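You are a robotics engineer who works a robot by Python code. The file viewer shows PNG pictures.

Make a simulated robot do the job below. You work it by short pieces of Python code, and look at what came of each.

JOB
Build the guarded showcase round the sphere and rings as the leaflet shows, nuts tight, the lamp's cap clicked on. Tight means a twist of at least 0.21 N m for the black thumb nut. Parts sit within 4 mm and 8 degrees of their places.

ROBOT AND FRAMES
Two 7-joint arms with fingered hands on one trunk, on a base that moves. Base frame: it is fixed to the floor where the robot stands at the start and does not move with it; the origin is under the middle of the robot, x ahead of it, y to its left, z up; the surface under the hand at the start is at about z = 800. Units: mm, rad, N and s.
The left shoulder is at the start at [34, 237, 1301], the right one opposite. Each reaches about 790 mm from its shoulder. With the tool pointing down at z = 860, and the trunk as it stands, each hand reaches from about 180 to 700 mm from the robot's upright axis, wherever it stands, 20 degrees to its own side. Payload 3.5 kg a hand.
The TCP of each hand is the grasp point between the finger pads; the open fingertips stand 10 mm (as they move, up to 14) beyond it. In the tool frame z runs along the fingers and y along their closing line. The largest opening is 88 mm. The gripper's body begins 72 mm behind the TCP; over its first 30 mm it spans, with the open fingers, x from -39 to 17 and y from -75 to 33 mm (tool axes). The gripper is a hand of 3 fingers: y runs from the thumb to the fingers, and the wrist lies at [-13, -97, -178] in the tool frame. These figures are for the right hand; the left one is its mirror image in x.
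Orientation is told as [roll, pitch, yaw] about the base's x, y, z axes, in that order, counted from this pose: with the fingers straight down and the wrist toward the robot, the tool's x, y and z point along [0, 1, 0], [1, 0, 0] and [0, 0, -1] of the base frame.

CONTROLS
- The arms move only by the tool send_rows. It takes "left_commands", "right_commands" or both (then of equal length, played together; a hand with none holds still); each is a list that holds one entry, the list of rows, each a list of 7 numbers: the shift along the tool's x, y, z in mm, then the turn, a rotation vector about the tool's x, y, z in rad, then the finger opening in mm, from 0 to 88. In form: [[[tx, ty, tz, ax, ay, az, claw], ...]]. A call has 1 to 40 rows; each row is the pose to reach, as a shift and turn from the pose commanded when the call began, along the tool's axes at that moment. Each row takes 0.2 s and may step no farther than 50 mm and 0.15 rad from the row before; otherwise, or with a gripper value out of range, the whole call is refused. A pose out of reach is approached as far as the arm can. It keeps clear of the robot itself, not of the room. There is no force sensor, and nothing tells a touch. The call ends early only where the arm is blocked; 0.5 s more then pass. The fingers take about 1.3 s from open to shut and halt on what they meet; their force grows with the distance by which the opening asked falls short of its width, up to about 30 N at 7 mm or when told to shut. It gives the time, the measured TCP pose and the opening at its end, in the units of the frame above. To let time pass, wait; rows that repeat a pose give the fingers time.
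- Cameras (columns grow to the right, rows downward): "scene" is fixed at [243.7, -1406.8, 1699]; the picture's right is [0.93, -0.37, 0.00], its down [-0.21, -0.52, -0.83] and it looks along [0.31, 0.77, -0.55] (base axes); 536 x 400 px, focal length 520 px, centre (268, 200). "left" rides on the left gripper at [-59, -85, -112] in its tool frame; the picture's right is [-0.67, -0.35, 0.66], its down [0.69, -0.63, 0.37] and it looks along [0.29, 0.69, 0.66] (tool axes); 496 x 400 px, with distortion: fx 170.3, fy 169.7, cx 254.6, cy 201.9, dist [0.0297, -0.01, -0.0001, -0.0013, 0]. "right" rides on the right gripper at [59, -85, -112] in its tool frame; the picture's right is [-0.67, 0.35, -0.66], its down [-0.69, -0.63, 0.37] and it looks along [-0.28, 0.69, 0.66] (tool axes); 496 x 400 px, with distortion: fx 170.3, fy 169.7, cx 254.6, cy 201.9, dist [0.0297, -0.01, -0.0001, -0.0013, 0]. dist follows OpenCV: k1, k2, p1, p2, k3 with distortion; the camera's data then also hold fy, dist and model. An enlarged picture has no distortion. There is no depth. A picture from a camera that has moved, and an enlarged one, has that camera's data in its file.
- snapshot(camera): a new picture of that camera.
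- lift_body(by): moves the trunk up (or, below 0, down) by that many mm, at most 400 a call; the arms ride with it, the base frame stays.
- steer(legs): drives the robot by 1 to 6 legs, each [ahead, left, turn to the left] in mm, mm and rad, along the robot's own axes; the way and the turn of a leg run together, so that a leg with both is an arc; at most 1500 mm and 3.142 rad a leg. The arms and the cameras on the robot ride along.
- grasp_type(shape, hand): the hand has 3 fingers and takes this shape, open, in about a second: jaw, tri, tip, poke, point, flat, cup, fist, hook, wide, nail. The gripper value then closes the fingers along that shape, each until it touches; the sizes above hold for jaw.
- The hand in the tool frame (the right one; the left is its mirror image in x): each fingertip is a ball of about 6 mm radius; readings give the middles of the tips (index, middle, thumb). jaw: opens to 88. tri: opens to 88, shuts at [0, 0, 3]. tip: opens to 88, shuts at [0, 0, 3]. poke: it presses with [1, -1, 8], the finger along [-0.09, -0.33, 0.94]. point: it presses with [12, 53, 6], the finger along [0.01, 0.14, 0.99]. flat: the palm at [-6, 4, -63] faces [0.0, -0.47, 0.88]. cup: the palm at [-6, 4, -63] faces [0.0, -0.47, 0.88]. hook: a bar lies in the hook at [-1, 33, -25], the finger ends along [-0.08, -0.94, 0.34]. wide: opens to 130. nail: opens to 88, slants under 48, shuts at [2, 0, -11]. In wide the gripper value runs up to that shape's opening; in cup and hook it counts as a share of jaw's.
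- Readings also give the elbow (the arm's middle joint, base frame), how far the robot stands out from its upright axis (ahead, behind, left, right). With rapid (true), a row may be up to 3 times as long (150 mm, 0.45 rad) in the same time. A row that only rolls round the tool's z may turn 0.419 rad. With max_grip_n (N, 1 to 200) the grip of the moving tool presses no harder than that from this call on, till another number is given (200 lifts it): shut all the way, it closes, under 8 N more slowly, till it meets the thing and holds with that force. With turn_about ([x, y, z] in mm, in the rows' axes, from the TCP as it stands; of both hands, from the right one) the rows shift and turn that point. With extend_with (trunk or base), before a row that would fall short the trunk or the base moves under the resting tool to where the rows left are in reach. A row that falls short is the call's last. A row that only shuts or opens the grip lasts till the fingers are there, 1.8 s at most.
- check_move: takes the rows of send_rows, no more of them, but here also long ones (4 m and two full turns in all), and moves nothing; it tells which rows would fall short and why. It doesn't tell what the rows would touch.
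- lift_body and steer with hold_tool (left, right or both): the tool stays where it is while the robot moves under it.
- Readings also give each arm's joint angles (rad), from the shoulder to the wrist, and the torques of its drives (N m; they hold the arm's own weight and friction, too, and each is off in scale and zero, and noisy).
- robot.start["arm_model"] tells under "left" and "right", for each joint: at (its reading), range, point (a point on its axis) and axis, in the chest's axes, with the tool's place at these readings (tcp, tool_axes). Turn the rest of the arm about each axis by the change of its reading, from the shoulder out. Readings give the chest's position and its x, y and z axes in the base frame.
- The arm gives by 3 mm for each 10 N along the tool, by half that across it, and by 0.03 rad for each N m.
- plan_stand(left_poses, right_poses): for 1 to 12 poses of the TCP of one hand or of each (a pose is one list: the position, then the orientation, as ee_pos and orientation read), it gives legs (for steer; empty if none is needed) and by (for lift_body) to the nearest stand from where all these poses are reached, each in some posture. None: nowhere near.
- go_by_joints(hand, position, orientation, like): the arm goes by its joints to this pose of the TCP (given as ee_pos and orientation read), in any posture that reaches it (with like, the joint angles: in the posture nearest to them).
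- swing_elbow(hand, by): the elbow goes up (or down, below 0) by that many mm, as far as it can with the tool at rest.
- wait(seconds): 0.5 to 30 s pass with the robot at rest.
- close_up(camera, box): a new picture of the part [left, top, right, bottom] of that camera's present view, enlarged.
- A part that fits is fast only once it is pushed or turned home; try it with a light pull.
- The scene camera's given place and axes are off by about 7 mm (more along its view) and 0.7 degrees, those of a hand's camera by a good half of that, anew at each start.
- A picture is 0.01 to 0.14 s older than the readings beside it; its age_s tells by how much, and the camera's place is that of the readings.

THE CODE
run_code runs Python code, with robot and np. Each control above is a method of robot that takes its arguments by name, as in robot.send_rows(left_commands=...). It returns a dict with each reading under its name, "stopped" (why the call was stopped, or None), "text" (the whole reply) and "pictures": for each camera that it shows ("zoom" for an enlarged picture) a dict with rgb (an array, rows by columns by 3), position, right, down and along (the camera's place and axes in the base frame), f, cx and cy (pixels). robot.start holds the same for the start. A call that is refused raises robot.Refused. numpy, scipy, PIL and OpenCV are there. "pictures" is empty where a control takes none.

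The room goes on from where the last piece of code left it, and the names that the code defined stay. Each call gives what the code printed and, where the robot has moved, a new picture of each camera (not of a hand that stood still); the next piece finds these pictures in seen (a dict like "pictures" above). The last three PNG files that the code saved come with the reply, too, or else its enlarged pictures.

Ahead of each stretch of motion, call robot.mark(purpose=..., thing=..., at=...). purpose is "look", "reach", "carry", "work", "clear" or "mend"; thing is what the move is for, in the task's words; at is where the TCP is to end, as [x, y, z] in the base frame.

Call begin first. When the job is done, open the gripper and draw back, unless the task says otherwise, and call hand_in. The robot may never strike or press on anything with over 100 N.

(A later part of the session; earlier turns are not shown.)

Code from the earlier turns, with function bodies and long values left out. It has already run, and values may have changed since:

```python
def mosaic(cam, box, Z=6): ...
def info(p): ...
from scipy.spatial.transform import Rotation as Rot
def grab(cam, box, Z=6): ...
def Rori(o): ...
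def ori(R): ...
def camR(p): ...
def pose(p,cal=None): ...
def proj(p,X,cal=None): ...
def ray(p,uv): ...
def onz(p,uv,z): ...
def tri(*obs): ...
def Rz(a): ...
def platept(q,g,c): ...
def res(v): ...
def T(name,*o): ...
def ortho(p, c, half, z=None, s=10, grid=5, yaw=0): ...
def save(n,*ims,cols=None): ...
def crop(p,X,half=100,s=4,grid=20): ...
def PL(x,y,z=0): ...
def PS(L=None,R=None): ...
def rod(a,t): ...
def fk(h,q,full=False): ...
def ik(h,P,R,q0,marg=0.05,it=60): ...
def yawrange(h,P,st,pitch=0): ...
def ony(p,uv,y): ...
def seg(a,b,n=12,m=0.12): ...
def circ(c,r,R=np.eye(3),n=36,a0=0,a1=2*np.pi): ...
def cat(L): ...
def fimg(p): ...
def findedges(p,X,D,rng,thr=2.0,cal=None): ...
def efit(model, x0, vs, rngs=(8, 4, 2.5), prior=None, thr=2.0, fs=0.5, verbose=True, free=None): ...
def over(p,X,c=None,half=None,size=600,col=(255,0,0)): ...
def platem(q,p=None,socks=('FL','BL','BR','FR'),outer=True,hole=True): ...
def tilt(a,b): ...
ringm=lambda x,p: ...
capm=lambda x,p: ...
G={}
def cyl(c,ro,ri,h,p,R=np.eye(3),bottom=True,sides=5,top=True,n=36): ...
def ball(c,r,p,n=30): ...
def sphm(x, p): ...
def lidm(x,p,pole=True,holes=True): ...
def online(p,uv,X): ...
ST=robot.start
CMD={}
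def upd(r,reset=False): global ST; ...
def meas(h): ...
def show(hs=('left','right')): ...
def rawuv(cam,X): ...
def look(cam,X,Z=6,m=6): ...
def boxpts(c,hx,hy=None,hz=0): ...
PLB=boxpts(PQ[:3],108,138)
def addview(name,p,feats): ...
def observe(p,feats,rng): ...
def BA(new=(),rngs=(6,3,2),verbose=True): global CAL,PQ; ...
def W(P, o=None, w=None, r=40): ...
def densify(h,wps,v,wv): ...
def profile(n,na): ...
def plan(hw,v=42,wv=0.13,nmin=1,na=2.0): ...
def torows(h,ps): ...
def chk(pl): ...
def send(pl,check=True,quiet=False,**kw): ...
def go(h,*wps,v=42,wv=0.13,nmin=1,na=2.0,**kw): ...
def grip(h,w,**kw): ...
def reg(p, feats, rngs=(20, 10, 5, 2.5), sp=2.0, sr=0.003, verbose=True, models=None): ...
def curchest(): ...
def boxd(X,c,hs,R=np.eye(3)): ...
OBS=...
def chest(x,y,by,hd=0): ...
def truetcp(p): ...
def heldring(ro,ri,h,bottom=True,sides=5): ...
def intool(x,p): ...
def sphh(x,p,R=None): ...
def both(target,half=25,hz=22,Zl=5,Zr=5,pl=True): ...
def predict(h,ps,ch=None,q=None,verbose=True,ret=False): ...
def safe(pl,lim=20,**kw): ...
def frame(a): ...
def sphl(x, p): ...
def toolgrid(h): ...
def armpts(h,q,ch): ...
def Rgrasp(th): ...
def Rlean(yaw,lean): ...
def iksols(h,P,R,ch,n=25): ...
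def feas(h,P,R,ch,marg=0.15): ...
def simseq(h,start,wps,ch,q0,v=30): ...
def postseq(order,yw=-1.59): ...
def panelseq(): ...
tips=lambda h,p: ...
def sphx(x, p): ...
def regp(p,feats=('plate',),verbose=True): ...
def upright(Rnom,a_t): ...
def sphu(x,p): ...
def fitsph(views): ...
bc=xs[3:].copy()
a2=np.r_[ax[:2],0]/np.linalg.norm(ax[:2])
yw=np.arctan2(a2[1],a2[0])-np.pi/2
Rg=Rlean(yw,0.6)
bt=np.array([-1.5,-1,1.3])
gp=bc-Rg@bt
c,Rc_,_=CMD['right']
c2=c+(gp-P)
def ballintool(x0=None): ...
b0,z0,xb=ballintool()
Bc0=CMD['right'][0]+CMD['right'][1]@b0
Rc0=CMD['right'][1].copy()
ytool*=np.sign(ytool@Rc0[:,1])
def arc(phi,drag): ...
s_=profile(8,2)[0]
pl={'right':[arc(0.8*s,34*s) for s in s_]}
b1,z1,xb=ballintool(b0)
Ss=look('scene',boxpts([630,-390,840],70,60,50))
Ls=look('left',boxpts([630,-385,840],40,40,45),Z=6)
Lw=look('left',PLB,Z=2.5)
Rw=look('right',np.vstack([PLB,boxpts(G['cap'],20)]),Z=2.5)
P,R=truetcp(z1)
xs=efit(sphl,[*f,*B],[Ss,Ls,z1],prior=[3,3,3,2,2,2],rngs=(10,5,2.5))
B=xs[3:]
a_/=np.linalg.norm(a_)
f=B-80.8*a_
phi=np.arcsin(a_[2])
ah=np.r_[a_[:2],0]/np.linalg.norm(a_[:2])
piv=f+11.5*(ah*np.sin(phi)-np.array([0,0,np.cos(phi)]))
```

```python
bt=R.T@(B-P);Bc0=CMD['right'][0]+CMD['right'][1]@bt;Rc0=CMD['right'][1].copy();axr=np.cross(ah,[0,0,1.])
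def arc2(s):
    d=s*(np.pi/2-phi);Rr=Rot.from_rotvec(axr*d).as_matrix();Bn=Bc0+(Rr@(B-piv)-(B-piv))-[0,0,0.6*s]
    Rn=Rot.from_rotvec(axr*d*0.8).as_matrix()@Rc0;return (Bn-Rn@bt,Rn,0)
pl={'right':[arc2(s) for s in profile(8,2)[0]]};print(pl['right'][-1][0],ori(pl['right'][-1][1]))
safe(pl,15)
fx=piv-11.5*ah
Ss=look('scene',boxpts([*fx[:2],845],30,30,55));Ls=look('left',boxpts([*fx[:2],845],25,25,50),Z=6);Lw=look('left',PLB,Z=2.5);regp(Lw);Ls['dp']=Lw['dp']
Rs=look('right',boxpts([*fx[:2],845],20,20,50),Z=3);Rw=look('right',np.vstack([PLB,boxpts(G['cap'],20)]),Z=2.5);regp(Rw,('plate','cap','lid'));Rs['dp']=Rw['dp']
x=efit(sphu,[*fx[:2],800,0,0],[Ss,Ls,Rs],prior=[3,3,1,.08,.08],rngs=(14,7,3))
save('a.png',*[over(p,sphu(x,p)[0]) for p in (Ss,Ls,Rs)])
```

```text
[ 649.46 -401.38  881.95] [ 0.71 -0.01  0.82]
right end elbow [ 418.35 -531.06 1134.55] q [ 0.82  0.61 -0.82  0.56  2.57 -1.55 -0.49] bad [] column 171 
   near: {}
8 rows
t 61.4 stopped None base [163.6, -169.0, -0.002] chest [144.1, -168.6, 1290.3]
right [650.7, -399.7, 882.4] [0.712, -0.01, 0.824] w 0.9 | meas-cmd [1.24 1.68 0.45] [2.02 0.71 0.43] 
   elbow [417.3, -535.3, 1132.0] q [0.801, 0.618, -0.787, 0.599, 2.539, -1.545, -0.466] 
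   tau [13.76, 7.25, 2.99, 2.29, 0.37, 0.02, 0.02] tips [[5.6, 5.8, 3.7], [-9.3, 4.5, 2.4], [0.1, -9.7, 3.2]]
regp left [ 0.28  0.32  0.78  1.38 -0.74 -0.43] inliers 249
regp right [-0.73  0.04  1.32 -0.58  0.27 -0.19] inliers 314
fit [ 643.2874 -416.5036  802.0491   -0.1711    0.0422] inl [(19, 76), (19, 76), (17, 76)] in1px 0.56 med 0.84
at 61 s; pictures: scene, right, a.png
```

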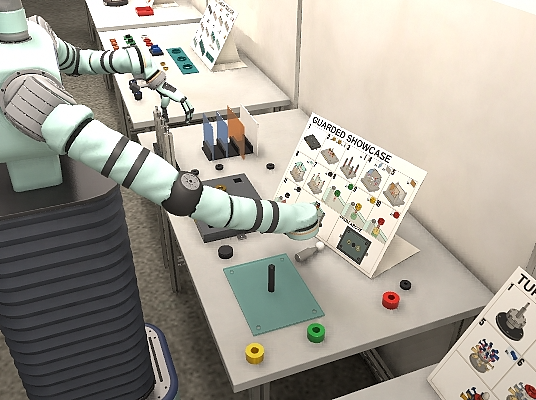

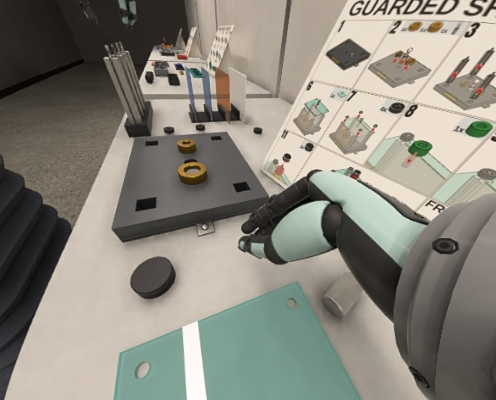

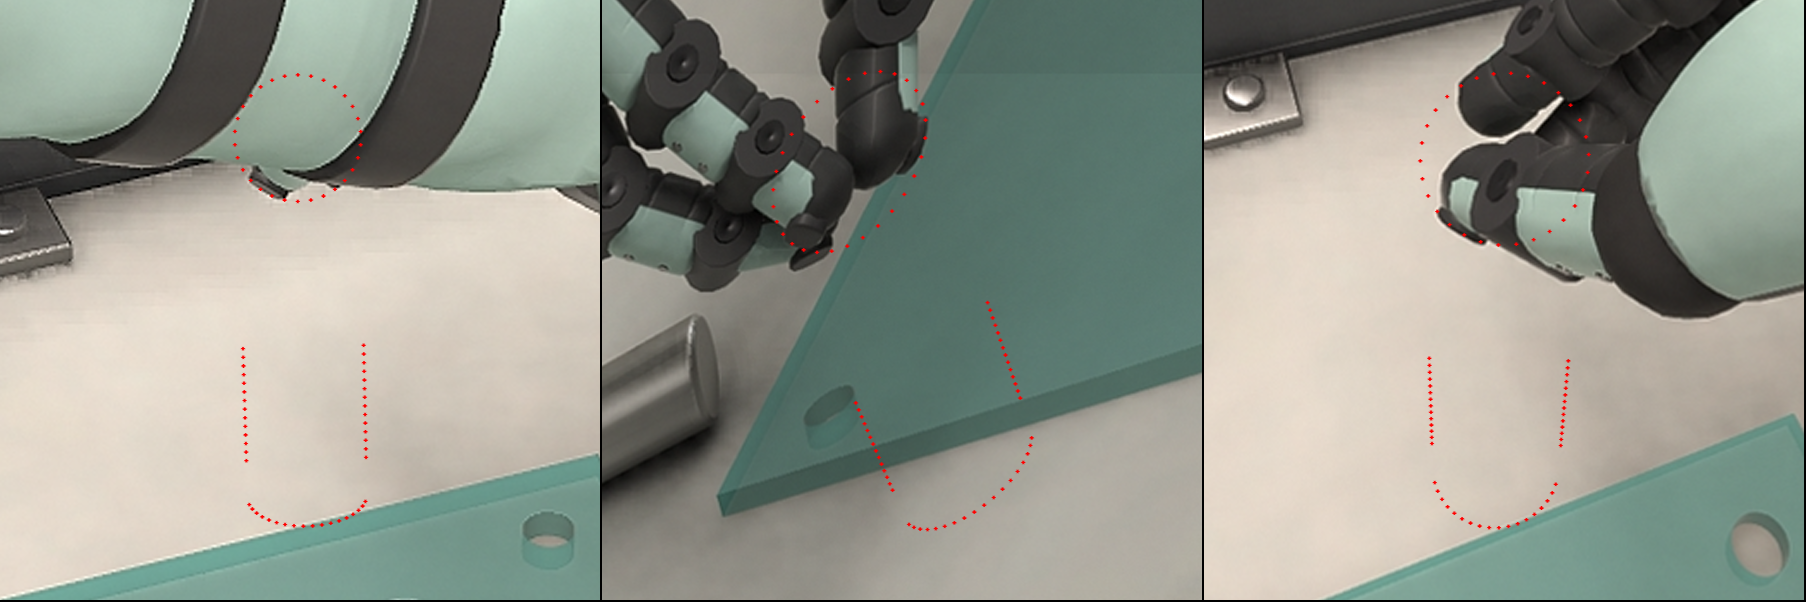

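```python
Ss=look('scene',np.vstack([boxpts([760,-440,812],70,50,15),boxpts(G['lid'],90,120),[[864,-595,800]]]))
Ls=look('left',boxpts([755,-440,812],60,30,12),Z=6);Ls['dp']=Lw['dp']
save('a.png',ortho(Ss,[760,-440,812],90,s=5,grid=10),over(Ls,np.array([[760,-440,812.]]),size=900,half=200))
efit(lidm,G['lid'],[Ss],prior=[3,3,0,.03,0,0,0,0,0,0,0,0],rngs=(6,3,2));print(G['lid'][:4])
```

```text
fit [ 610.2097 -545.6507  805.9627   -0.0214    0.        0.       87.985   118.0196    5.155     7.9047   76.        6.0478] inl [(188, 194)] in1px 1.00 med 0.06
[ 610.56 -545.47  805.96   -0.02]
at 61 s; pictures: a.png
```

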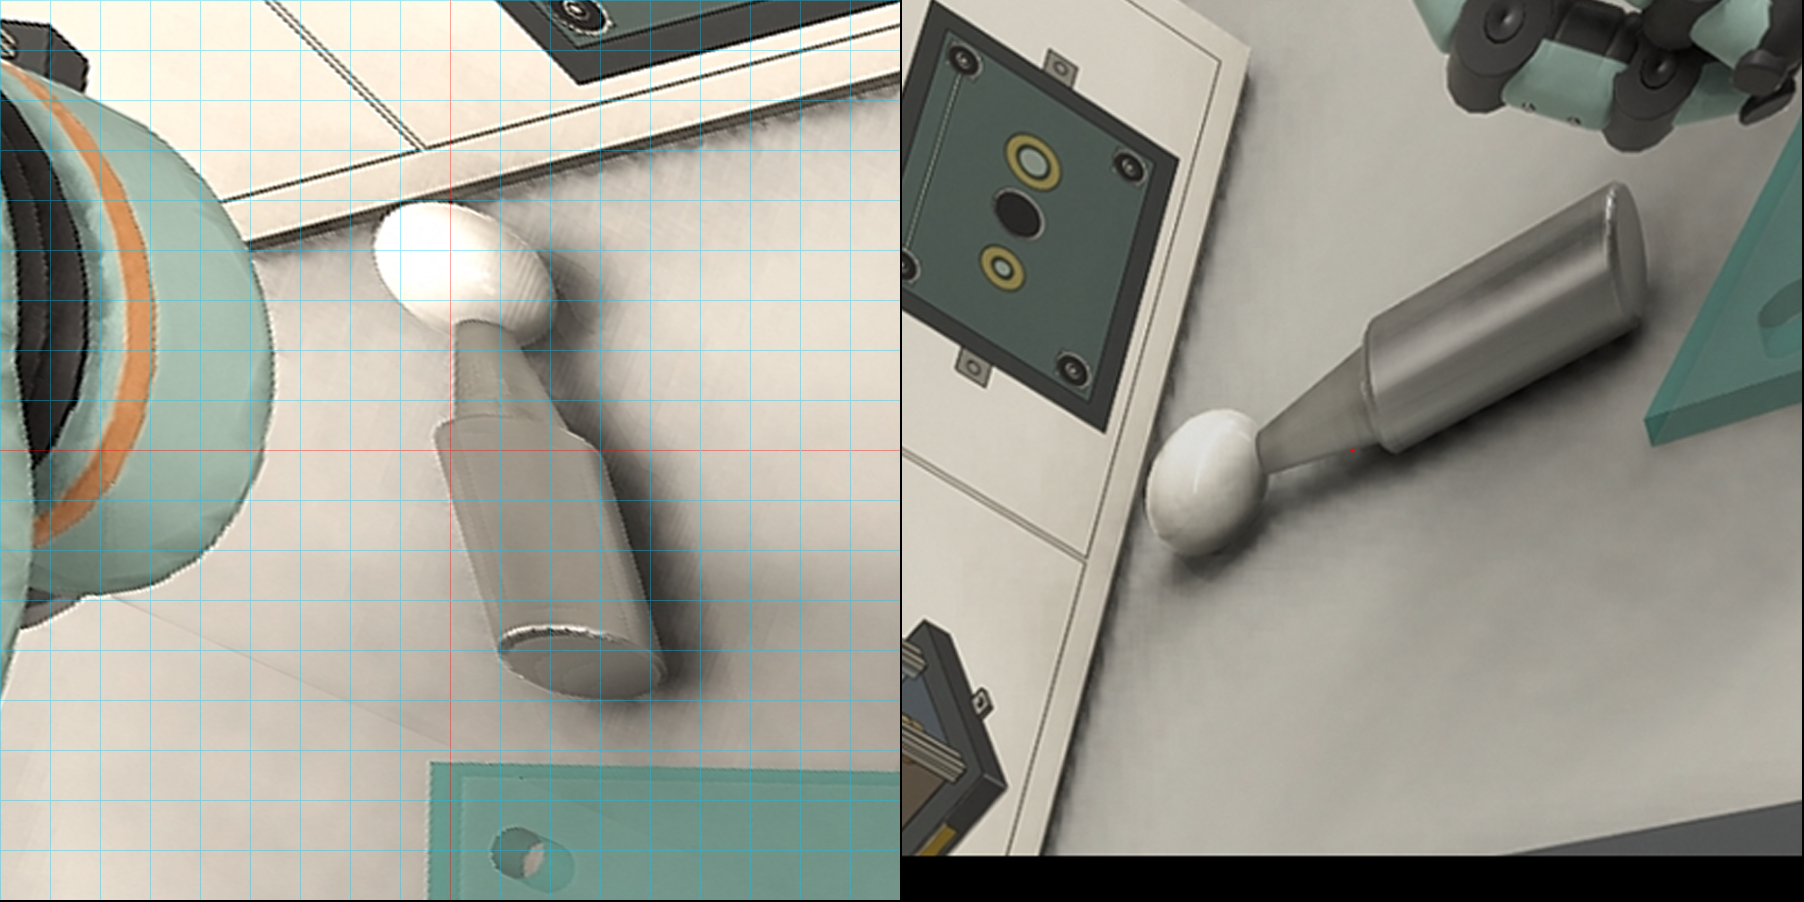

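```python
G['lid'][:4]=[610.21,-545.65,805.96,-0.0214]
xs=efit(sphl,[717.5,-466,812,795,-442.5,812.4],[Ss,Ls],prior=[2,2,.5,2,2,.5],rngs=(6,3,2))
ax=xs[3:]-xs[:3];ax/=np.linalg.norm(ax);bc=xs[3:].copy();foot=bc-80.8*ax;a2=np.r_[ax[:2],0]/np.linalg.norm(ax[:2]);yw=np.arctan2(a2[1],a2[0])-np.pi/2;print(foot,bc,yw)
OBS['pole']=([610,-545.6,845],[8,8,41],np.eye(3))
pl=plan({'left':[W([700,-205,995],-1.2,42)],'right':[W([640,-420,960],Rlean(0.82,-0.3),30,40),W([575,-440,1050],0.8,44)]},v=34)
for h in pl: predict(h,pl[h])
qL=predict('left',pl['left'],verbose=False)
ch=chest(235,-385,-90)
simseq('left',([771,-421,905],Rori([0,0,-1.2])),[W([795,-442,850],yw),W([795,-442,814],r=0),W([795,-442,900]),W([618,-169,930],Rlean(-1.0,0.0)),W([618,-169,885])],ch,qL)
simseq('left',([771,-421,905],Rori([0,0,-1.2])),[W([795,-442,850],yw),W([795,-442,814],r=0),W([795,-442,900],Rlean(yw,-0.5)),W([618,-169,930],Rlean(-1.0,-0.5)),W([618,-169,885])],ch,qL)
print(chk(pl))
```

```text
fit [ 717.7044 -466.9436  812.2357  794.4854 -444.2372  812.8614] inl [(54, 58), (45, 58)] in1px 0.99 med 0.08
[ 717.   -467.15  812.23] [ 794.49 -444.24  812.86] -1.2832617787525575
left end elbow [ 463.57   81.58 1152.67] q [ 1.03  0.27 -0.76  1.14  1.49 -1.31 -0.07] bad [] column 145 
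   near: {}
right end elbow [ 293.03 -692.   1277.24] q [ 0.66  1.46 -0.81  2.07  1.71 -0.89  0.18] bad [] column 176 
   near: {}
left end elbow [ 357.5   104.77 1044.77] q [ 0.31  1.04 -0.43  2.13  1.52 -1.24  0.1 ] bad [] column 118 
   near: {'leaflet': (31, 3, 'palm'), 'rackposts': (26, 12, 'E')}
   min joint margins [1.46 0.49 1.81 0.34 1.26 1.44 2.5 ]
left end elbow [ 341.24  109.83 1045.53] q [ 0.25  1.08 -0.62  2.38  0.74 -1.18  0.34] bad [] column 118 
   near: {'leaflet': (31, 3, 'palm'), 'rackposts': (23, 13, 'E')}
   min joint margins [1.4  0.49 1.67 0.08 1.37 1.44 2.51]
every row is in reach
left fingertips at the last pose, as now bent (base frame): [[708.0, -236.0, 993.0], [721.0, -231.0, 993.0], [690.0, -178.0, 994.0]]
right fingertips at the last pose, as now bent (base frame): [[574.0, -434.0, 1046.0], [583.0, -445.0, 1047.0], [569.0, -446.0, 1047.0]]
at 61 s; pictures: scene
```

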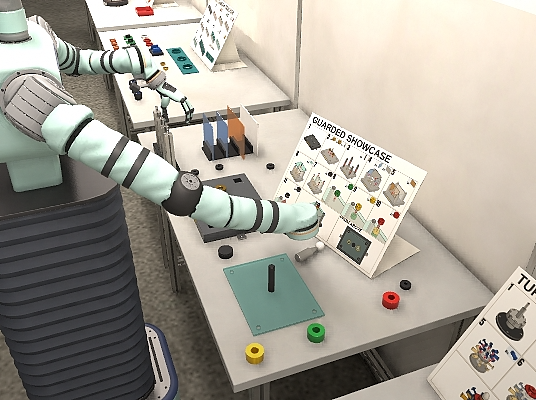

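```python
robot.mark(purpose='mend',thing='fallen sphere: reach with the left hand',at=[794,-444,814])
pl=plan({'left':[W([700,-140,985],-1.2,42)],'right':[W([630,-420,960],Rlean(0.8,-0.3),30,40),W([500,-465,1020],0.7,44)]},v=36)
safe(pl)
def steer(x,y,hold=None):
    b0=np.array(ST['robot x, y, heading']);m0={h:meas(h) for h in CMD}
    kw={'hold_tool':hold} if hold else {}
    d=Rz(-b0[2])@[x-b0[0],y-b0[1],0]
    r=robot.steer(legs=[[float(d[0]),float(d[1]),0.0]],**kw);upd(r)
    if r['stopped']: print(r['text'])
    b1=np.array(ST['robot x, y, heading'])
    for h in CMD:
        if hold in (h,'both'): CMD[h][0]=CMD[h][0]+meas(h)[0]-m0[h][0]
        else:
            Rr=Rz(b1[2]-b0[2]);CMD[h][0]=Rr@(CMD[h][0]-np.r_[b0[:2],0])+np.r_[b1[:2],0];CMD[h][1]=Rr@CMD[h][1]
def lift(by,hold=None):
    kw={'hold_tool':hold} if hold else {}
    r=robot.lift_body(by=by,**kw);upd(r)
    if r['stopped']: print(r['text'])
    for h in CMD:
        if hold not in (h,'both'): CMD[h][0]=CMD[h][0]+[0,0,by]
steer(238,-455);lift(-70);show()
```

```text
left end elbow [ 450.75  131.3  1142.97] q [ 0.94  0.41 -0.73  1.25  1.57 -1.33 -0.13] bad [] column 154 
   near: {}
right end elbow [ 234.08 -705.83 1316.63] q [ 0.37  1.68 -0.77  2.3   1.39 -0.61  0.36] bad [] column 179 
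   near: {}
9 rows
t 64.5 stopped None base [163.5, -169.1, -0.002] chest [144.1, -169.5, 1289.2]
left [703.9, -141.4, 986.6] [-0.001, 0.002, -1.205] w 42.3 | meas-cmd [ 3.9 -1.4  1.6] [ 1.51  1.65 -5.  ] 
   elbow [452.2, 126.8, 1142.8] q [0.942, 0.412, -0.719, 1.244, 1.573, -1.346, -0.134] 
   tau [18.88, 3.02, 5.78, 2.57, 0.1, 0.48, 0.14] tips [[-4.9, 27.0, 4.6], [9.7, 27.5, 4.4], [-0.3, -27.8, 3.4]]
right [499.4, -466.4, 1021.9] [0.004, -0.006, 0.707] w 42.6 | meas-cmd [-0.6 -1.4  1.9] [ 6.93 -1.99  7.01] 
   elbow [229.2, -705.3, 1316.0] q [0.309, 1.689, -0.698, 2.307, 1.414, -0.613, 0.337] 
   tau [5.61, 9.05, 4.92, 0.67, 0.03, 0.27, -0.05] tips [[4.7, 27.5, 2.8], [-8.8, 26.9, 2.7], [-1.0, -29.0, 2.8]]
t 68.5 stopped None base [236.5, -455.0, -0.003] chest [232.8, -459.2, 1218.9]
left [777.9, -431.6, 917.8] [-0.001, 0.002, -1.205] w 42.3 | meas-cmd [ 4.87 -4.96  2.8 ] [ 1.51  1.65 -4.  ] 
   elbow [541.7, -143.5, 1075.9] q [0.99, 0.485, -0.787, 1.342, 1.588, -1.302, -0.068] 
   tau [17.48, 3.11, 6.54, 2.69, -0.03, 0.54, 0.12] tips [[-4.9, 27.0, 4.6], [9.7, 27.5, 4.4], [-0.3, -27.8, 3.4]]
right [573.5, -755.0, 951.7] [0.005, -0.004, 0.707] w 42.6 | meas-cmd [ 0.8  -3.56  1.7 ] [6.4  0.18 8.01] 
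   elbow [310.5, -992.8, 1267.3] q [0.29, 1.768, -0.674, 2.36, 1.356, -0.539, 0.38] 
   tau [4.69, 9.3, 4.53, 0.61, -0.08, 0.17, -0.03] tips [[4.7, 27.5, 2.8], [-8.8, 26.9, 2.7], [-1.0, -29.0, 2.8]]
at 68 s; pictures: scene, right, left
```

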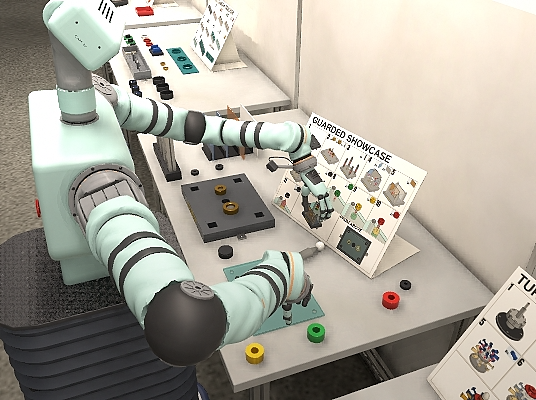

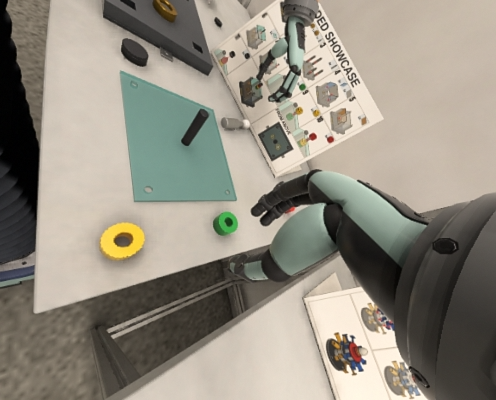

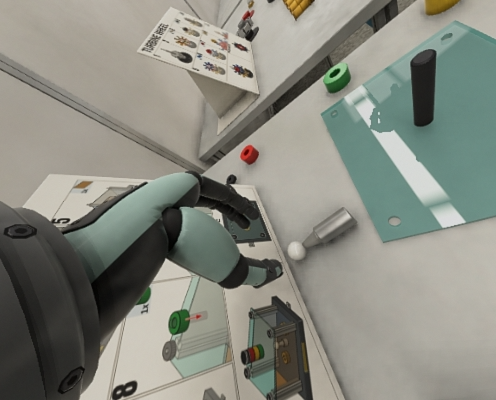

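```python
for h in CMD: CMD[h][0]=meas(h)[0]-[0,0,1.5]
Rg=Rori([0,0,yw]);bt=np.array([1.2,-2,1.3]);gp=bc-Rg@bt
pl=plan({'left':[W(gp+[-2,0,55],Rg,42,20),W(gp+[0,0,13],Rg,42)]},v=26)
safe(pl)
Ls=look('left',np.vstack([boxpts(foot,15,15,12),boxpts(bc,25,25,20)]),Z=3)
Lw=look('left',np.vstack([boxpts(G['lid'],90,120),boxpts(G['red'],22)]),Z=2.5);regp(Lw,('lid','red','green'));Ls['dp']=Lw['dp'];P,R=truetcp(Ls);print(P,P-gp,R.T@(bc-P))
Ss=look('scene',boxpts([770,-445,830],60,50,40))
save('a.png',over(Ls,np.vstack([sphl(xs,Ls)[0],tips('left',Ls)]),size=800),over(Ss,np.vstack([sphl(xs,Ss)[0],tips('left',Ls)]),size=800,half=160))
```

```text
left end elbow [ 536.77 -202.79 1054.18] q [ 0.98  0.28 -0.78  0.9   1.59 -1.15 -0.51] bad [] column 127 
   near: {'leaflet': (39, 4, 'palm')}
5 rows
t 69.9 stopped None base [236.4, -455.0, -0.003] chest [232.4, -459.7, 1219.1]
left [794.5, -443.7, 828.2] [-0.001, -0.002, -1.284] w 42.3 | meas-cmd [0.6  2.8  1.04] [-2.2   0.39 -0.74] 
   elbow [537.0, -196.5, 1054.3] q [0.965, 0.293, -0.775, 0.942, 1.588, -1.161, -0.49] 
   tau [18.22, 2.83, 5.01, 3.36, -0.04, 0.56, 0.18] tips [[-4.9, 27.0, 4.6], [9.7, 27.5, 4.4], [-0.3, -27.8, 3.4]]
regp left [-0.92  0.22 -0.32  2.92  0.84  1.66] inliers 223
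[ 793.59 -443.02  827.63] [-0.32  3.48 13.47] [ 0.53  1.44 14.77]
at 70 s; pictures: scene, left, a.png
```

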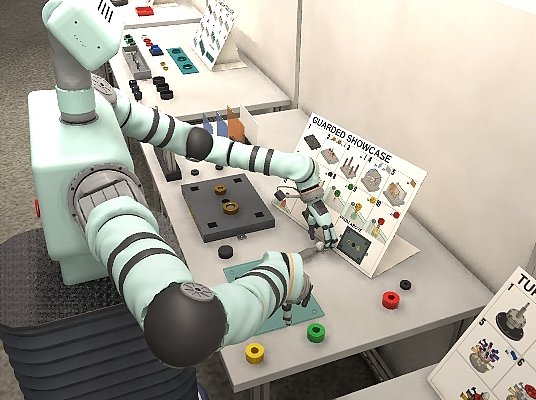

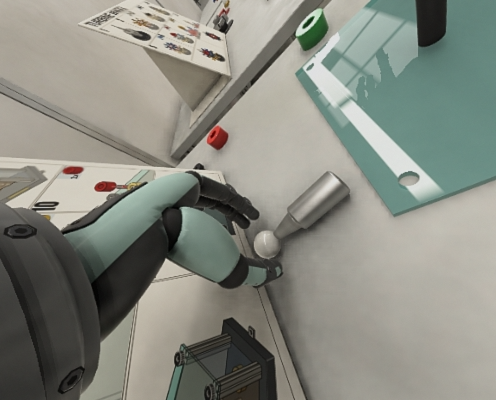

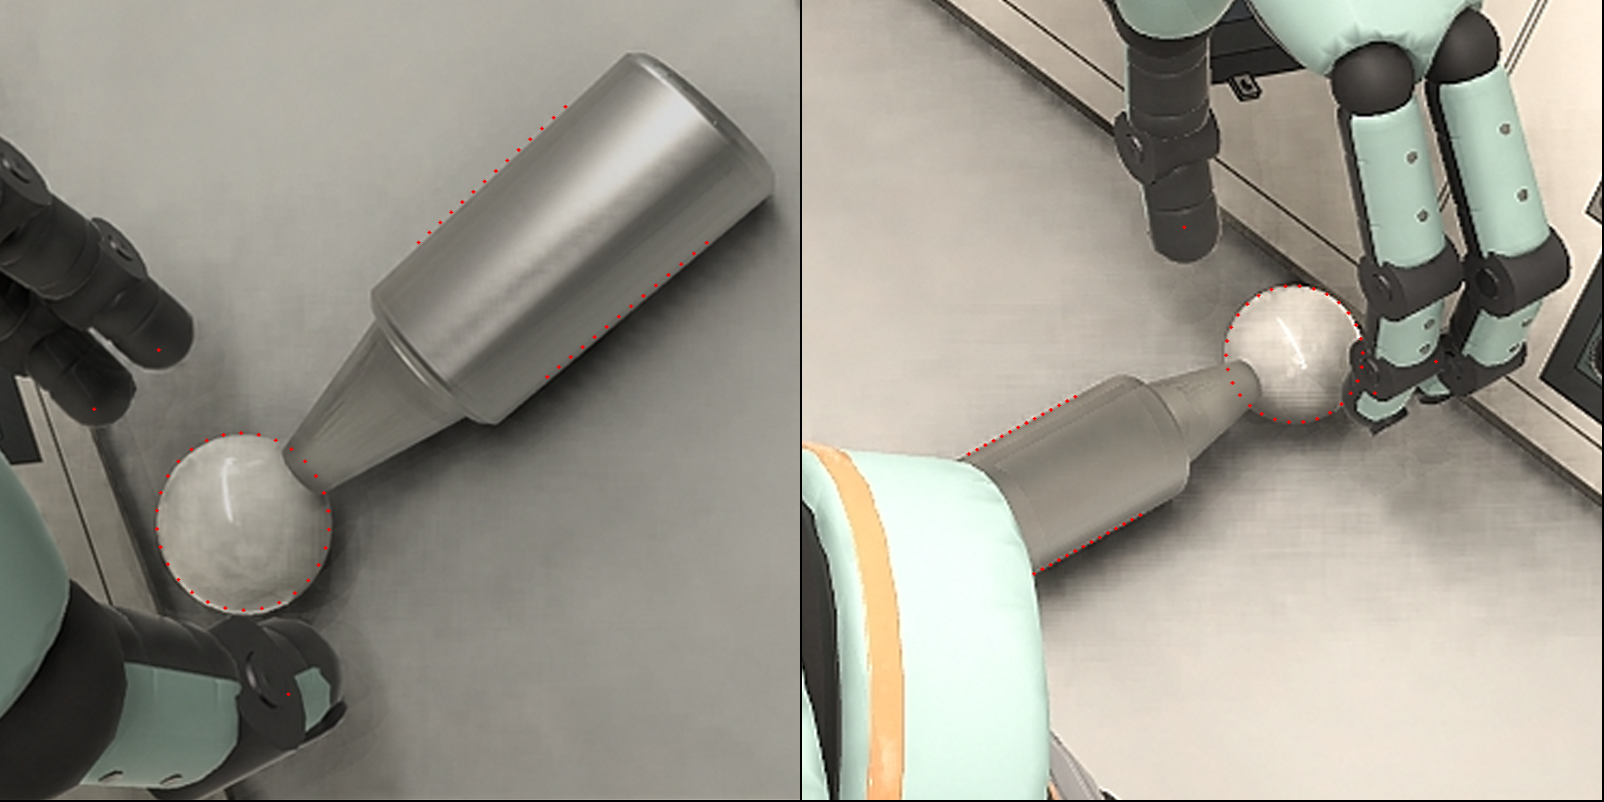

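```python
bt=np.array([1.5,-2,1.2]);gp=bc-Rg@bt
c,Rc_,_=CMD['left'];c2=c+(gp-P)
pl=plan({'left':[W(c2,None,35)]},v=8);pl['left'].append((c2,Rc_,0))
send(pl,max_grip_n=5)
def fitball(h,f0,cams=('scene',),feats=('lid','red','green'),wide=None):
    P,R=meas(h);B=P+R@bt;bb=np.vstack([boxpts(B,20,20,20),boxpts(f0,18,18,15)])
    z=look(h,bb,Z=3);w=look(h,wide if wide is not None else np.vstack([boxpts(G['lid'],90,120),boxpts(G['red'],22)]),Z=2.5);regp(w,feats);z['dp']=w['dp'];vs=[z]
    for cam in cams:
        v_=look(cam,bb,Z=6)
        if cam!='scene': w=look(cam,np.vstack([boxpts(G['lid'],90,120),PLB]),Z=2.5);regp(w,('lid','plate'));v_['dp']=w['dp']
        vs.append(v_)
    P,R=truetcp(z);B=P+R@bt;f0=B+(f0-B)*80.8/np.linalg.norm(f0-B)
    x=efit(sphl,[*f0,*B],vs,prior=[5,5,5,2,2,2],rngs=(20,10,5,2.5))
    B=x[3:];a_=B-x[:3];a_/=np.linalg.norm(a_);f=B-80.8*a_
    print('ball',B,'in tool',R.T@(B-P),'axis',np.round(a_,3).tolist(),'elev',np.degrees(np.arcsin(a_[2])),'foot',f,'low',f[2]-11.7*np.sqrt(1-a_[2]**2))
    save('a.png',*[over(p,sphl(x,p)[0]) for p in vs]);return B,a_,f,P,R
B,a_,f,P,R=fitball('left',foot)
```

```text
5 rows
t 72.4 stopped None base [236.4, -455.0, -0.003] chest [232.3, -459.5, 1219.1]
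left [792.5, -447.6, 814.2] [-0.001, -0.002, -1.284] w 17.7 | meas-cmd [-1.43  2.46  0.61] [-2.2   0.39 -0.74] 
   elbow [532.4, -207.4, 1051.6] q [0.962, 0.258, -0.773, 0.88, 1.58, -1.127, -0.543] 
   tau [18.77, 2.19, 4.51, 3.12, 0.08, 0.65, 0.11] tips [[-5.1, 13.5, 2.1], [8.9, 14.7, 3.2], [-0.3, -18.6, 3.2]]
regp left [ 0.56 -1.45  0.33  2.12  0.87  1.82] inliers 198
fit [ 716.6324 -470.4407  811.7559  795.3371 -446.7526  812.5952] inl [(41, 58), (52, 58)] in1px 0.82 med 0.19
ball [ 795.34 -446.75  812.6 ] in tool [ 2.71 -1.19  1.72] axis [0.958, 0.288, 0.01] elev 0.5850302133723142 foot [ 717.97 -470.04  811.77] low 800.070787233324
at 72 s; pictures: scene, left, a.png
```

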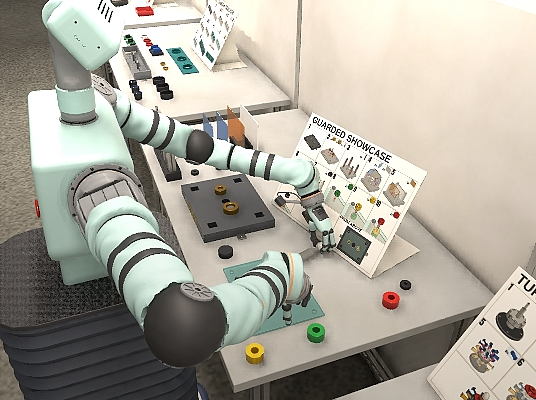

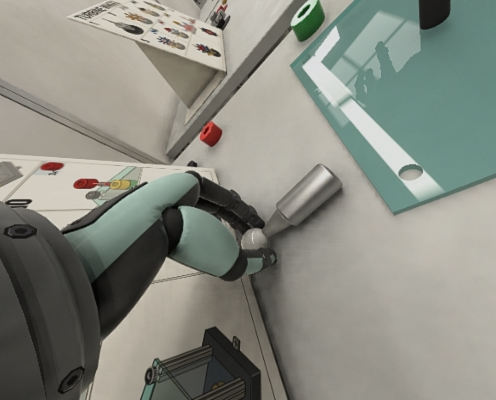

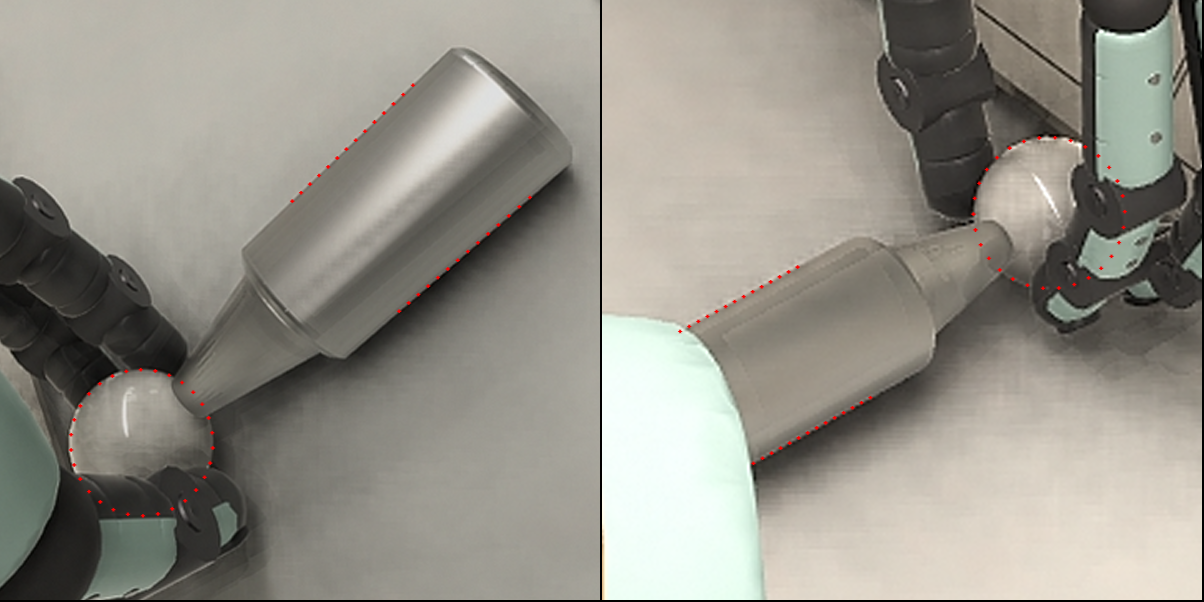

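```python
robot.mark(purpose='mend',thing='fallen sphere: lift it by the ball so it hangs upright',at=[775,-452,900])
bt=R.T@(B-P);c=CMD['left'][0]
Ll=lambda lean: Rlean(yw,lean)
print((Ll(-0.2)@[0,0,-1])[:2],a2)
go('left',W(c+[0,0,50]-12*a2,Ll(-0.15)),v=9)
e=0.70;B,a_,f,P,R=fitball('left',B+[0,0,50]-12*a2-80.8*(a2*np.cos(e)+[0,0,np.sin(e)]))
```

```text
[-0.19 -0.06] [0.96 0.28 0.  ]
8 rows
t 74.3 stopped None base [236.4, -455.0, -0.003] chest [232.4, -459.5, 1219.1]
left [783.1, -451.6, 864.4] [0.148, 0.001, -1.288] w 18.6 | meas-cmd [0.68 1.86 0.81] [ 0.4   2.2  -4.74] 
   elbow [531.7, -165.7, 1052.9] q [0.934, 0.386, -0.829, 1.257, 1.389, -1.145, -0.262] 
   tau [19.09, 2.13, 6.48, 2.98, 0.06, 0.55, 0.11] tips [[-5.5, 11.9, 3.1], [8.9, 14.7, 3.2], [-1.1, -16.6, 2.2]]
regp left [-0.43 -0.6  -1.24  0.99  0.33  0.22] inliers 240
fit [ 732.006  -467.3911  807.3964  786.4125 -450.7209  865.4617] inl [(52, 58), (42, 58)] in1px 0.95 med 0.11
ball [ 786.41 -450.72  865.46] in tool [ 4.3  -0.25 -1.78] axis [0.669, 0.205, 0.714] elev 45.57918631770573 foot [ 732.34 -467.29  807.75] low 799.5637991223839
at 74 s; pictures: scene, left, a.png
```

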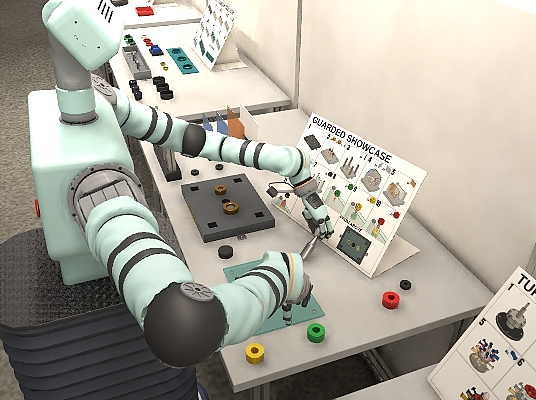

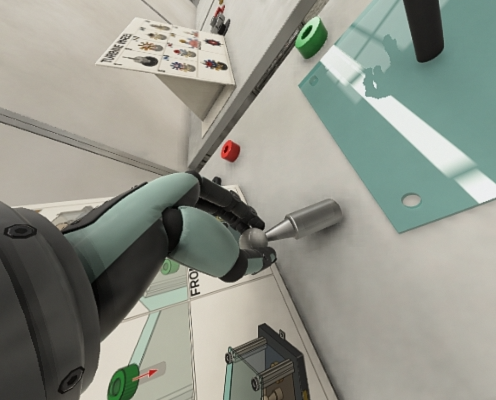

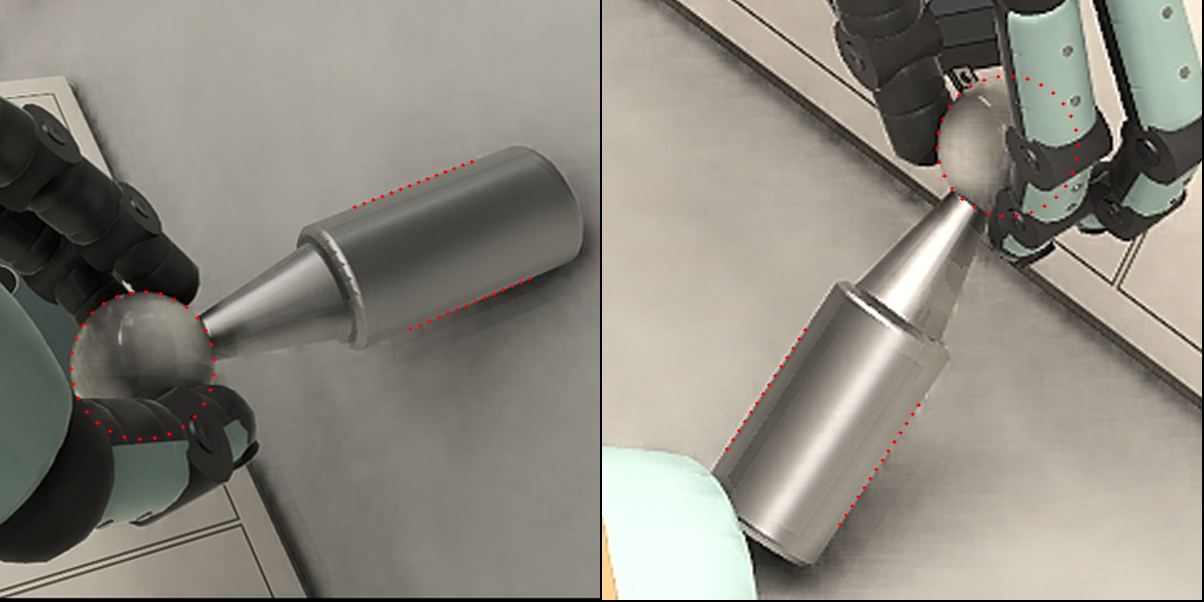

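```python
def corot(e1,drag,extra,n=6,k=1.0):
    e0=np.arcsin(a_[2]);ah=np.r_[a_[:2],0]/np.linalg.norm(a_[:2]);axr=np.cross(ah,[0,0,1.])
    Rc0=CMD['left'][1].copy();Bc0=CMD['left'][0]+Rc0@bt;out=[]
    g=lambda e: ah*(80.8*np.cos(e)-11.7*np.sin(e))+np.array([0,0,80.8*np.sin(e)+11.7*np.cos(e)])
    for s in profile(n,2)[0]:
        e=e0+(e1-e0)*s;Bn=Bc0+g(e)-g(e0)+ah*drag*s+[0,0,extra*s];Rn=Rot.from_rotvec(axr*(e-e0)*k).as_matrix()@Rc0;out.append((Bn-Rn@bt,Rn,0))
    return {'left':out},B+g(e1)-g(e0)+ah*drag+[0,0,extra],ah*np.cos(e1)+[0,0,np.sin(e1)]
bt=R.T@(B-P)
pl,Bn,an=corot(np.radians(67),6,0.0,7,1.05)
safe(pl)
B,a_,f,P,R=fitball('left',Bn-80.8*an)
```

```text
left end elbow [ 499.65 -150.71 1021.3 ] q [ 0.8   0.41 -0.9   1.6   0.78 -1.1  -0.02] bad [] column 124 
   near: {}
7 rows
t 76.4 stopped None base [236.4, -455.0, -0.003] chest [232.4, -458.9, 1220.3]
left [763.0, -456.8, 875.2] [0.537, 0.004, -1.285] w 17.3 | meas-cmd [-0.13  2.57 -0.1 ] [-1.32  5.39 -2.46] 
   elbow [497.8, -147.5, 1020.0] q [0.791, 0.421, -0.895, 1.611, 0.791, -1.105, -0.021] 
   tau [15.13, 1.75, 6.29, 3.05, -0.1, 0.53, 0.13] tips [[-5.2, 10.9, 3.3], [8.9, 14.7, 3.2], [0.2, -16.6, 2.3]]
regp left [-0.48 -0.16 -1.   -1.09  1.46 -1.19] inliers 175
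fit [ 737.0482 -464.6129  802.5409  766.03   -455.7939  879.5896] inl [(48, 58), (38, 58)] in1px 0.95 med 0.12
ball [ 766.03 -455.79  879.59] in tool [ 6.18 -0.33 -2.75] axis [0.35, 0.107, 0.931] elev 68.53634967358002 foot [ 737.74 -464.4   804.39] low 800.1119661235932
at 76 s; pictures: scene, left, a.png
```

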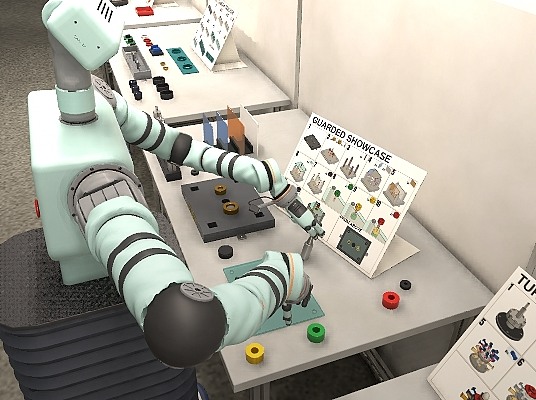

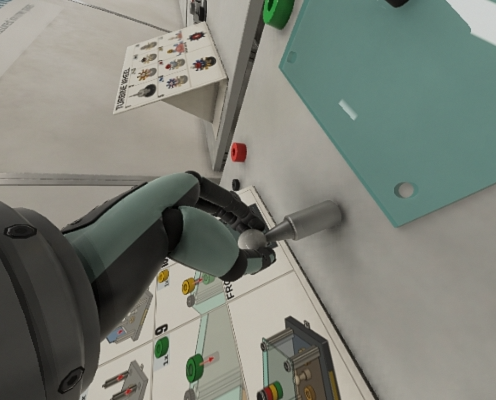

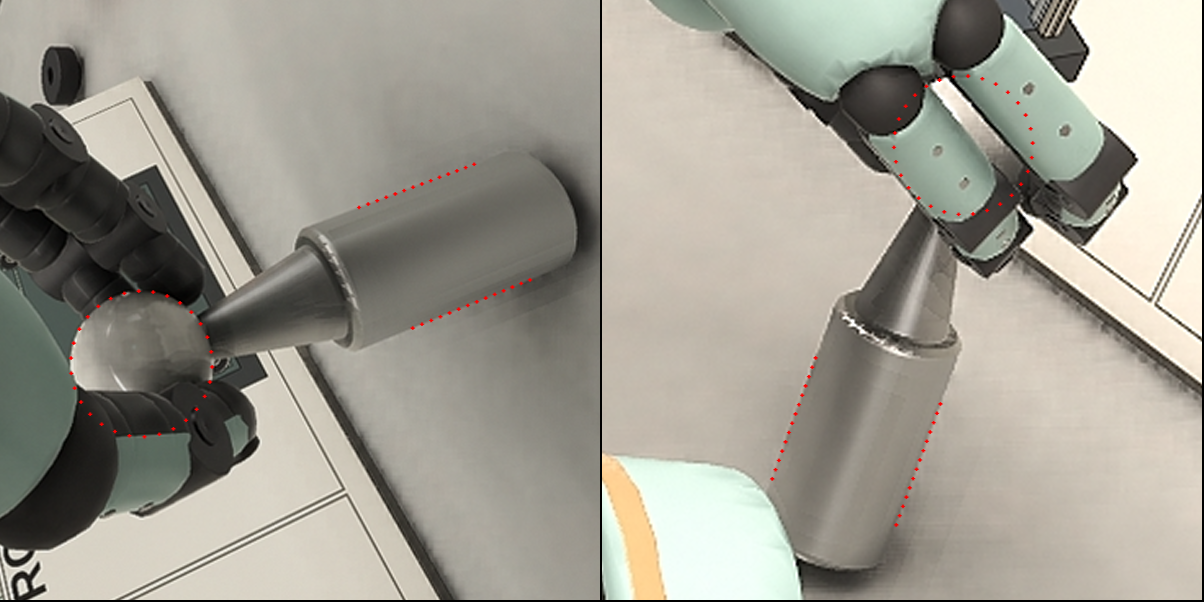

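```python
bt=R.T@(B-P)
pl,Bn,an=corot(np.radians(87),0,0,6,1.0)
ss=np.array([0.45,0.8,1,1,1,1]);pl={'left':[(p_+[0,0,2.6*s],R_,w_) for (p_,R_,w_),s in zip(pl['left'],ss)]}
safe(pl)
B,a_,f,P,R=fitball('left',Bn+[0,0,2.5]-80.8*an)
```

```text
left end elbow [ 461.27 -154.62  986.68] q [ 0.64  0.37 -0.96  1.74  0.26 -1.11  0.07] bad [] column 82 
   near: {}
6 rows
t 78.2 stopped None base [236.4, -455.0, -0.003] chest [232.5, -459.0, 1220.0]
left [739.7, -466.2, 877.9] [0.863, 0.006, -1.285] w 17.3 | meas-cmd [-0.3   0.21 -0.88] [-0.32  1.77 -4.02] 
   elbow [463.8, -152.6, 991.1] q [0.649, 0.377, -0.97, 1.752, 0.269, -1.115, 0.08] 
   tau [14.48, -0.09, 6.38, 4.16, -0.43, 0.42, 0.07] tips [[-5.2, 10.9, 3.3], [8.9, 14.7, 3.2], [0.2, -16.6, 2.3]]
regp left [-0.5  -0.44  1.19  1.39  1.36  0.3 ] inliers 155
fit [ 744.2364 -467.1047  804.359   742.0409 -465.3607  882.5609] inl [(26, 58), (20, 58)] in1px 0.72 med 0.47
ball [ 742.04 -465.36  882.56] in tool [ 4.84 -0.37 -0.08] axis [-0.028, 0.022, 0.999] elev 87.94655480051597 foot [ 744.31 -467.16  801.81] low 801.3935694239939
at 78 s; pictures: scene, left, a.png
```

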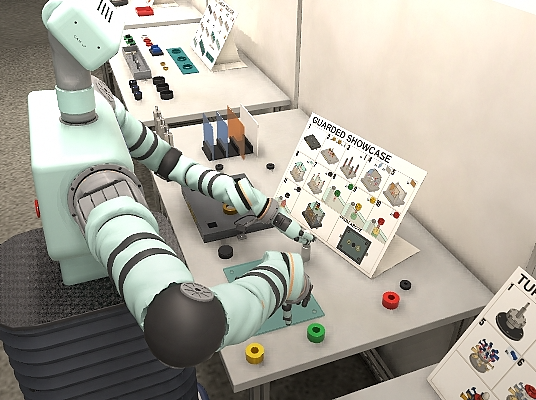

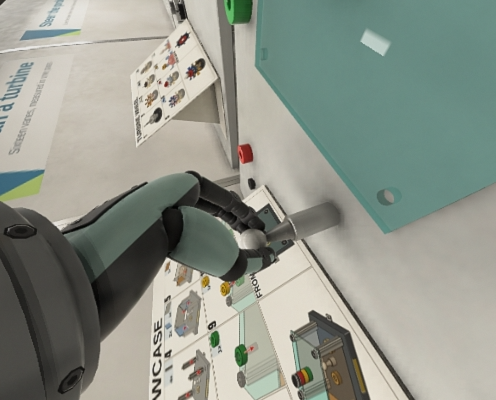

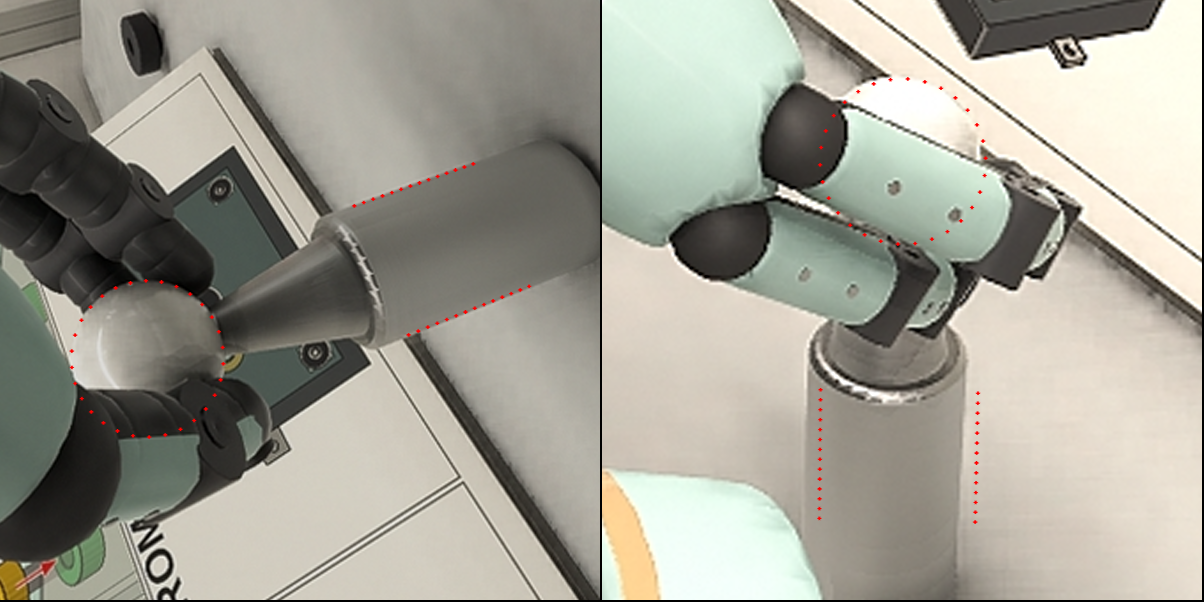

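```python
Ss=look('scene',boxpts([742,-466,845],25,25,55));Ls=look('left',boxpts([742,-466,845],20,20,50),Z=3)
Lw=look('left',np.vstack([boxpts(G['lid'],90,120),boxpts(G['red'],22)]),Z=2.5);regp(Lw,('lid','red','green'));Ls['dp']=Lw['dp']
Rs=look('right',boxpts([742,-466,845],20,20,50),Z=6);Rw=look('right',np.vstack([boxpts(G['lid'],90,120),PLB]),Z=2.5);regp(Rw,('lid','plate','cap'));Rs['dp']=Rw['dp']
x=efit(sphu,[741,-466,801,0,0.02],[Ss,Ls,Rs],prior=[3,3,2,.08,.08],rngs=(10,5,2.5))
save('a.png',*[over(p,sphu(x,p)[0]) for p in (Ss,Ls,Rs)])
```

```text
regp left [-0.43 -0.39  1.18  0.99  1.79  0.23] inliers 156
regp right [-1.25  0.45 -1.71  0.24  0.49 -1.05] inliers 323
fit [ 741.3504 -466.2759  801.7835   -0.0156   -0.    ] inl [(56, 76), (65, 76), (58, 76)] in1px 0.88 med 0.21
at 78 s; pictures: a.png
```

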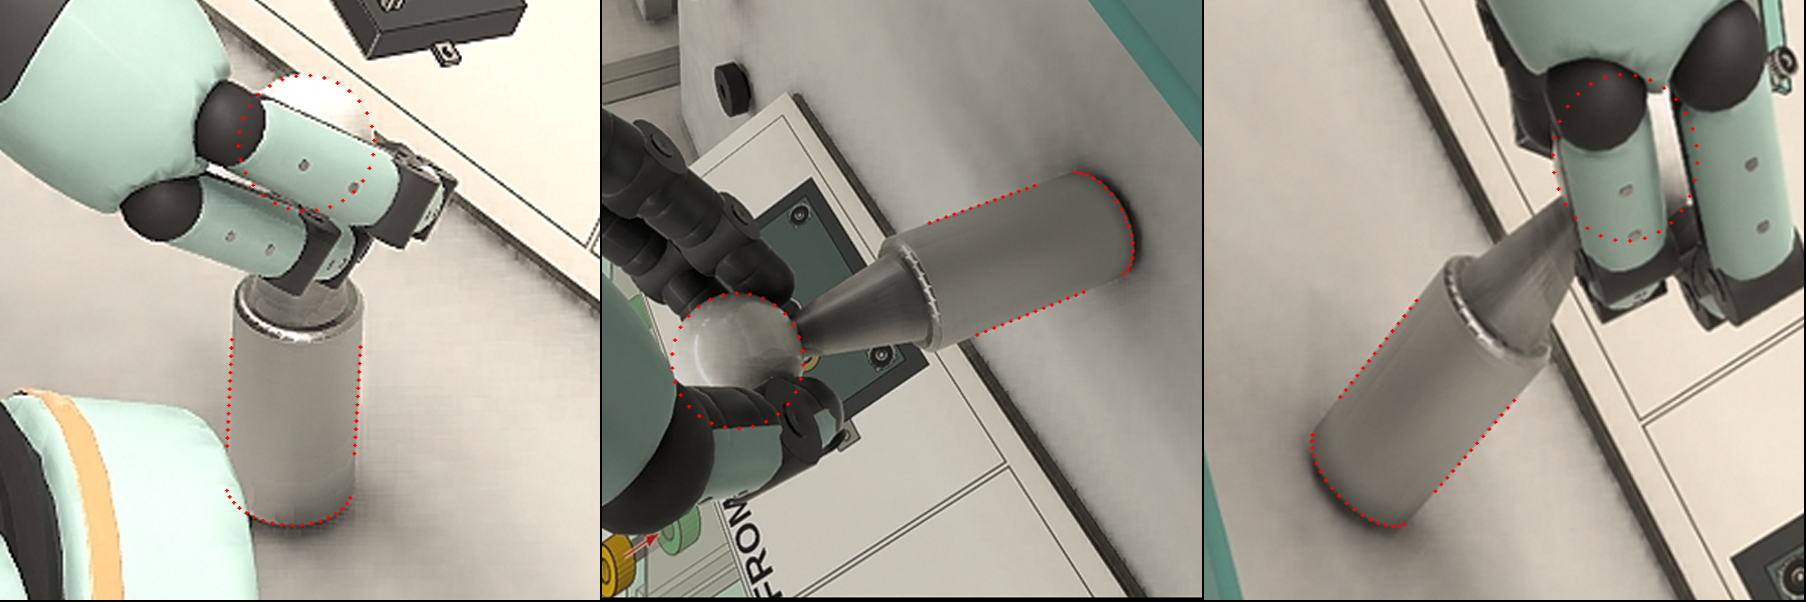

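```python
robot.mark(purpose='mend',thing='sphere: stand it and grip it by the stem',at=[742,-467,836])
c,Rc_,_=CMD['left']
send({'left':[(c+[0,0,-1.2],Rc_,0),(c+[0,0,-1.2],Rc_,52)]})
Ss=look('scene',boxpts([742,-466,845],25,25,55))
Rs=look('right',boxpts([742,-466,845],20,20,50),Z=6);Rw=look('right',np.vstack([boxpts(G['lid'],90,120),PLB]),Z=2.5);regp(Rw,('lid','plate','cap'));Rs['dp']=Rw['dp']
x=efit(sphu,[741.3,-466,800.2,0,0.0],[Ss,Rs],prior=[3,3,2,.08,.08],rngs=(10,5,2.5))
save('a.png',*[over(p,sphu(x,p)[0]) for p in (Ss,Rs)])
```

```text
2 rows
t 79.9 stopped None base [236.4, -455.0, -0.003] chest [232.1, -459.0, 1220.0]
left [740.0, -466.0, 877.5] [0.863, 0.006, -1.285] w 51.7 | meas-cmd [-0.    0.41 -0.08] [-0.32  1.77 -4.02] 
   elbow [465.5, -150.6, 985.4] q [0.649, 0.377, -0.97, 1.749, 0.269, -1.112, 0.08] 
   tau [12.69, 1.11, 5.07, 3.38, -0.28, 0.31, 0.12] tips [[-4.5, 32.1, 2.6], [10.1, 32.5, 3.9], [-0.7, -32.9, 3.1]]
regp right [-1.32  0.45 -1.72  0.18  0.45 -1.15] inliers 319
fit [ 741.9432 -465.6225  800.2049    0.0007    0.0078] inl [(58, 76), (51, 76)] in1px 0.86 med 0.27
at 80 s; pictures: scene, left, a.png
```

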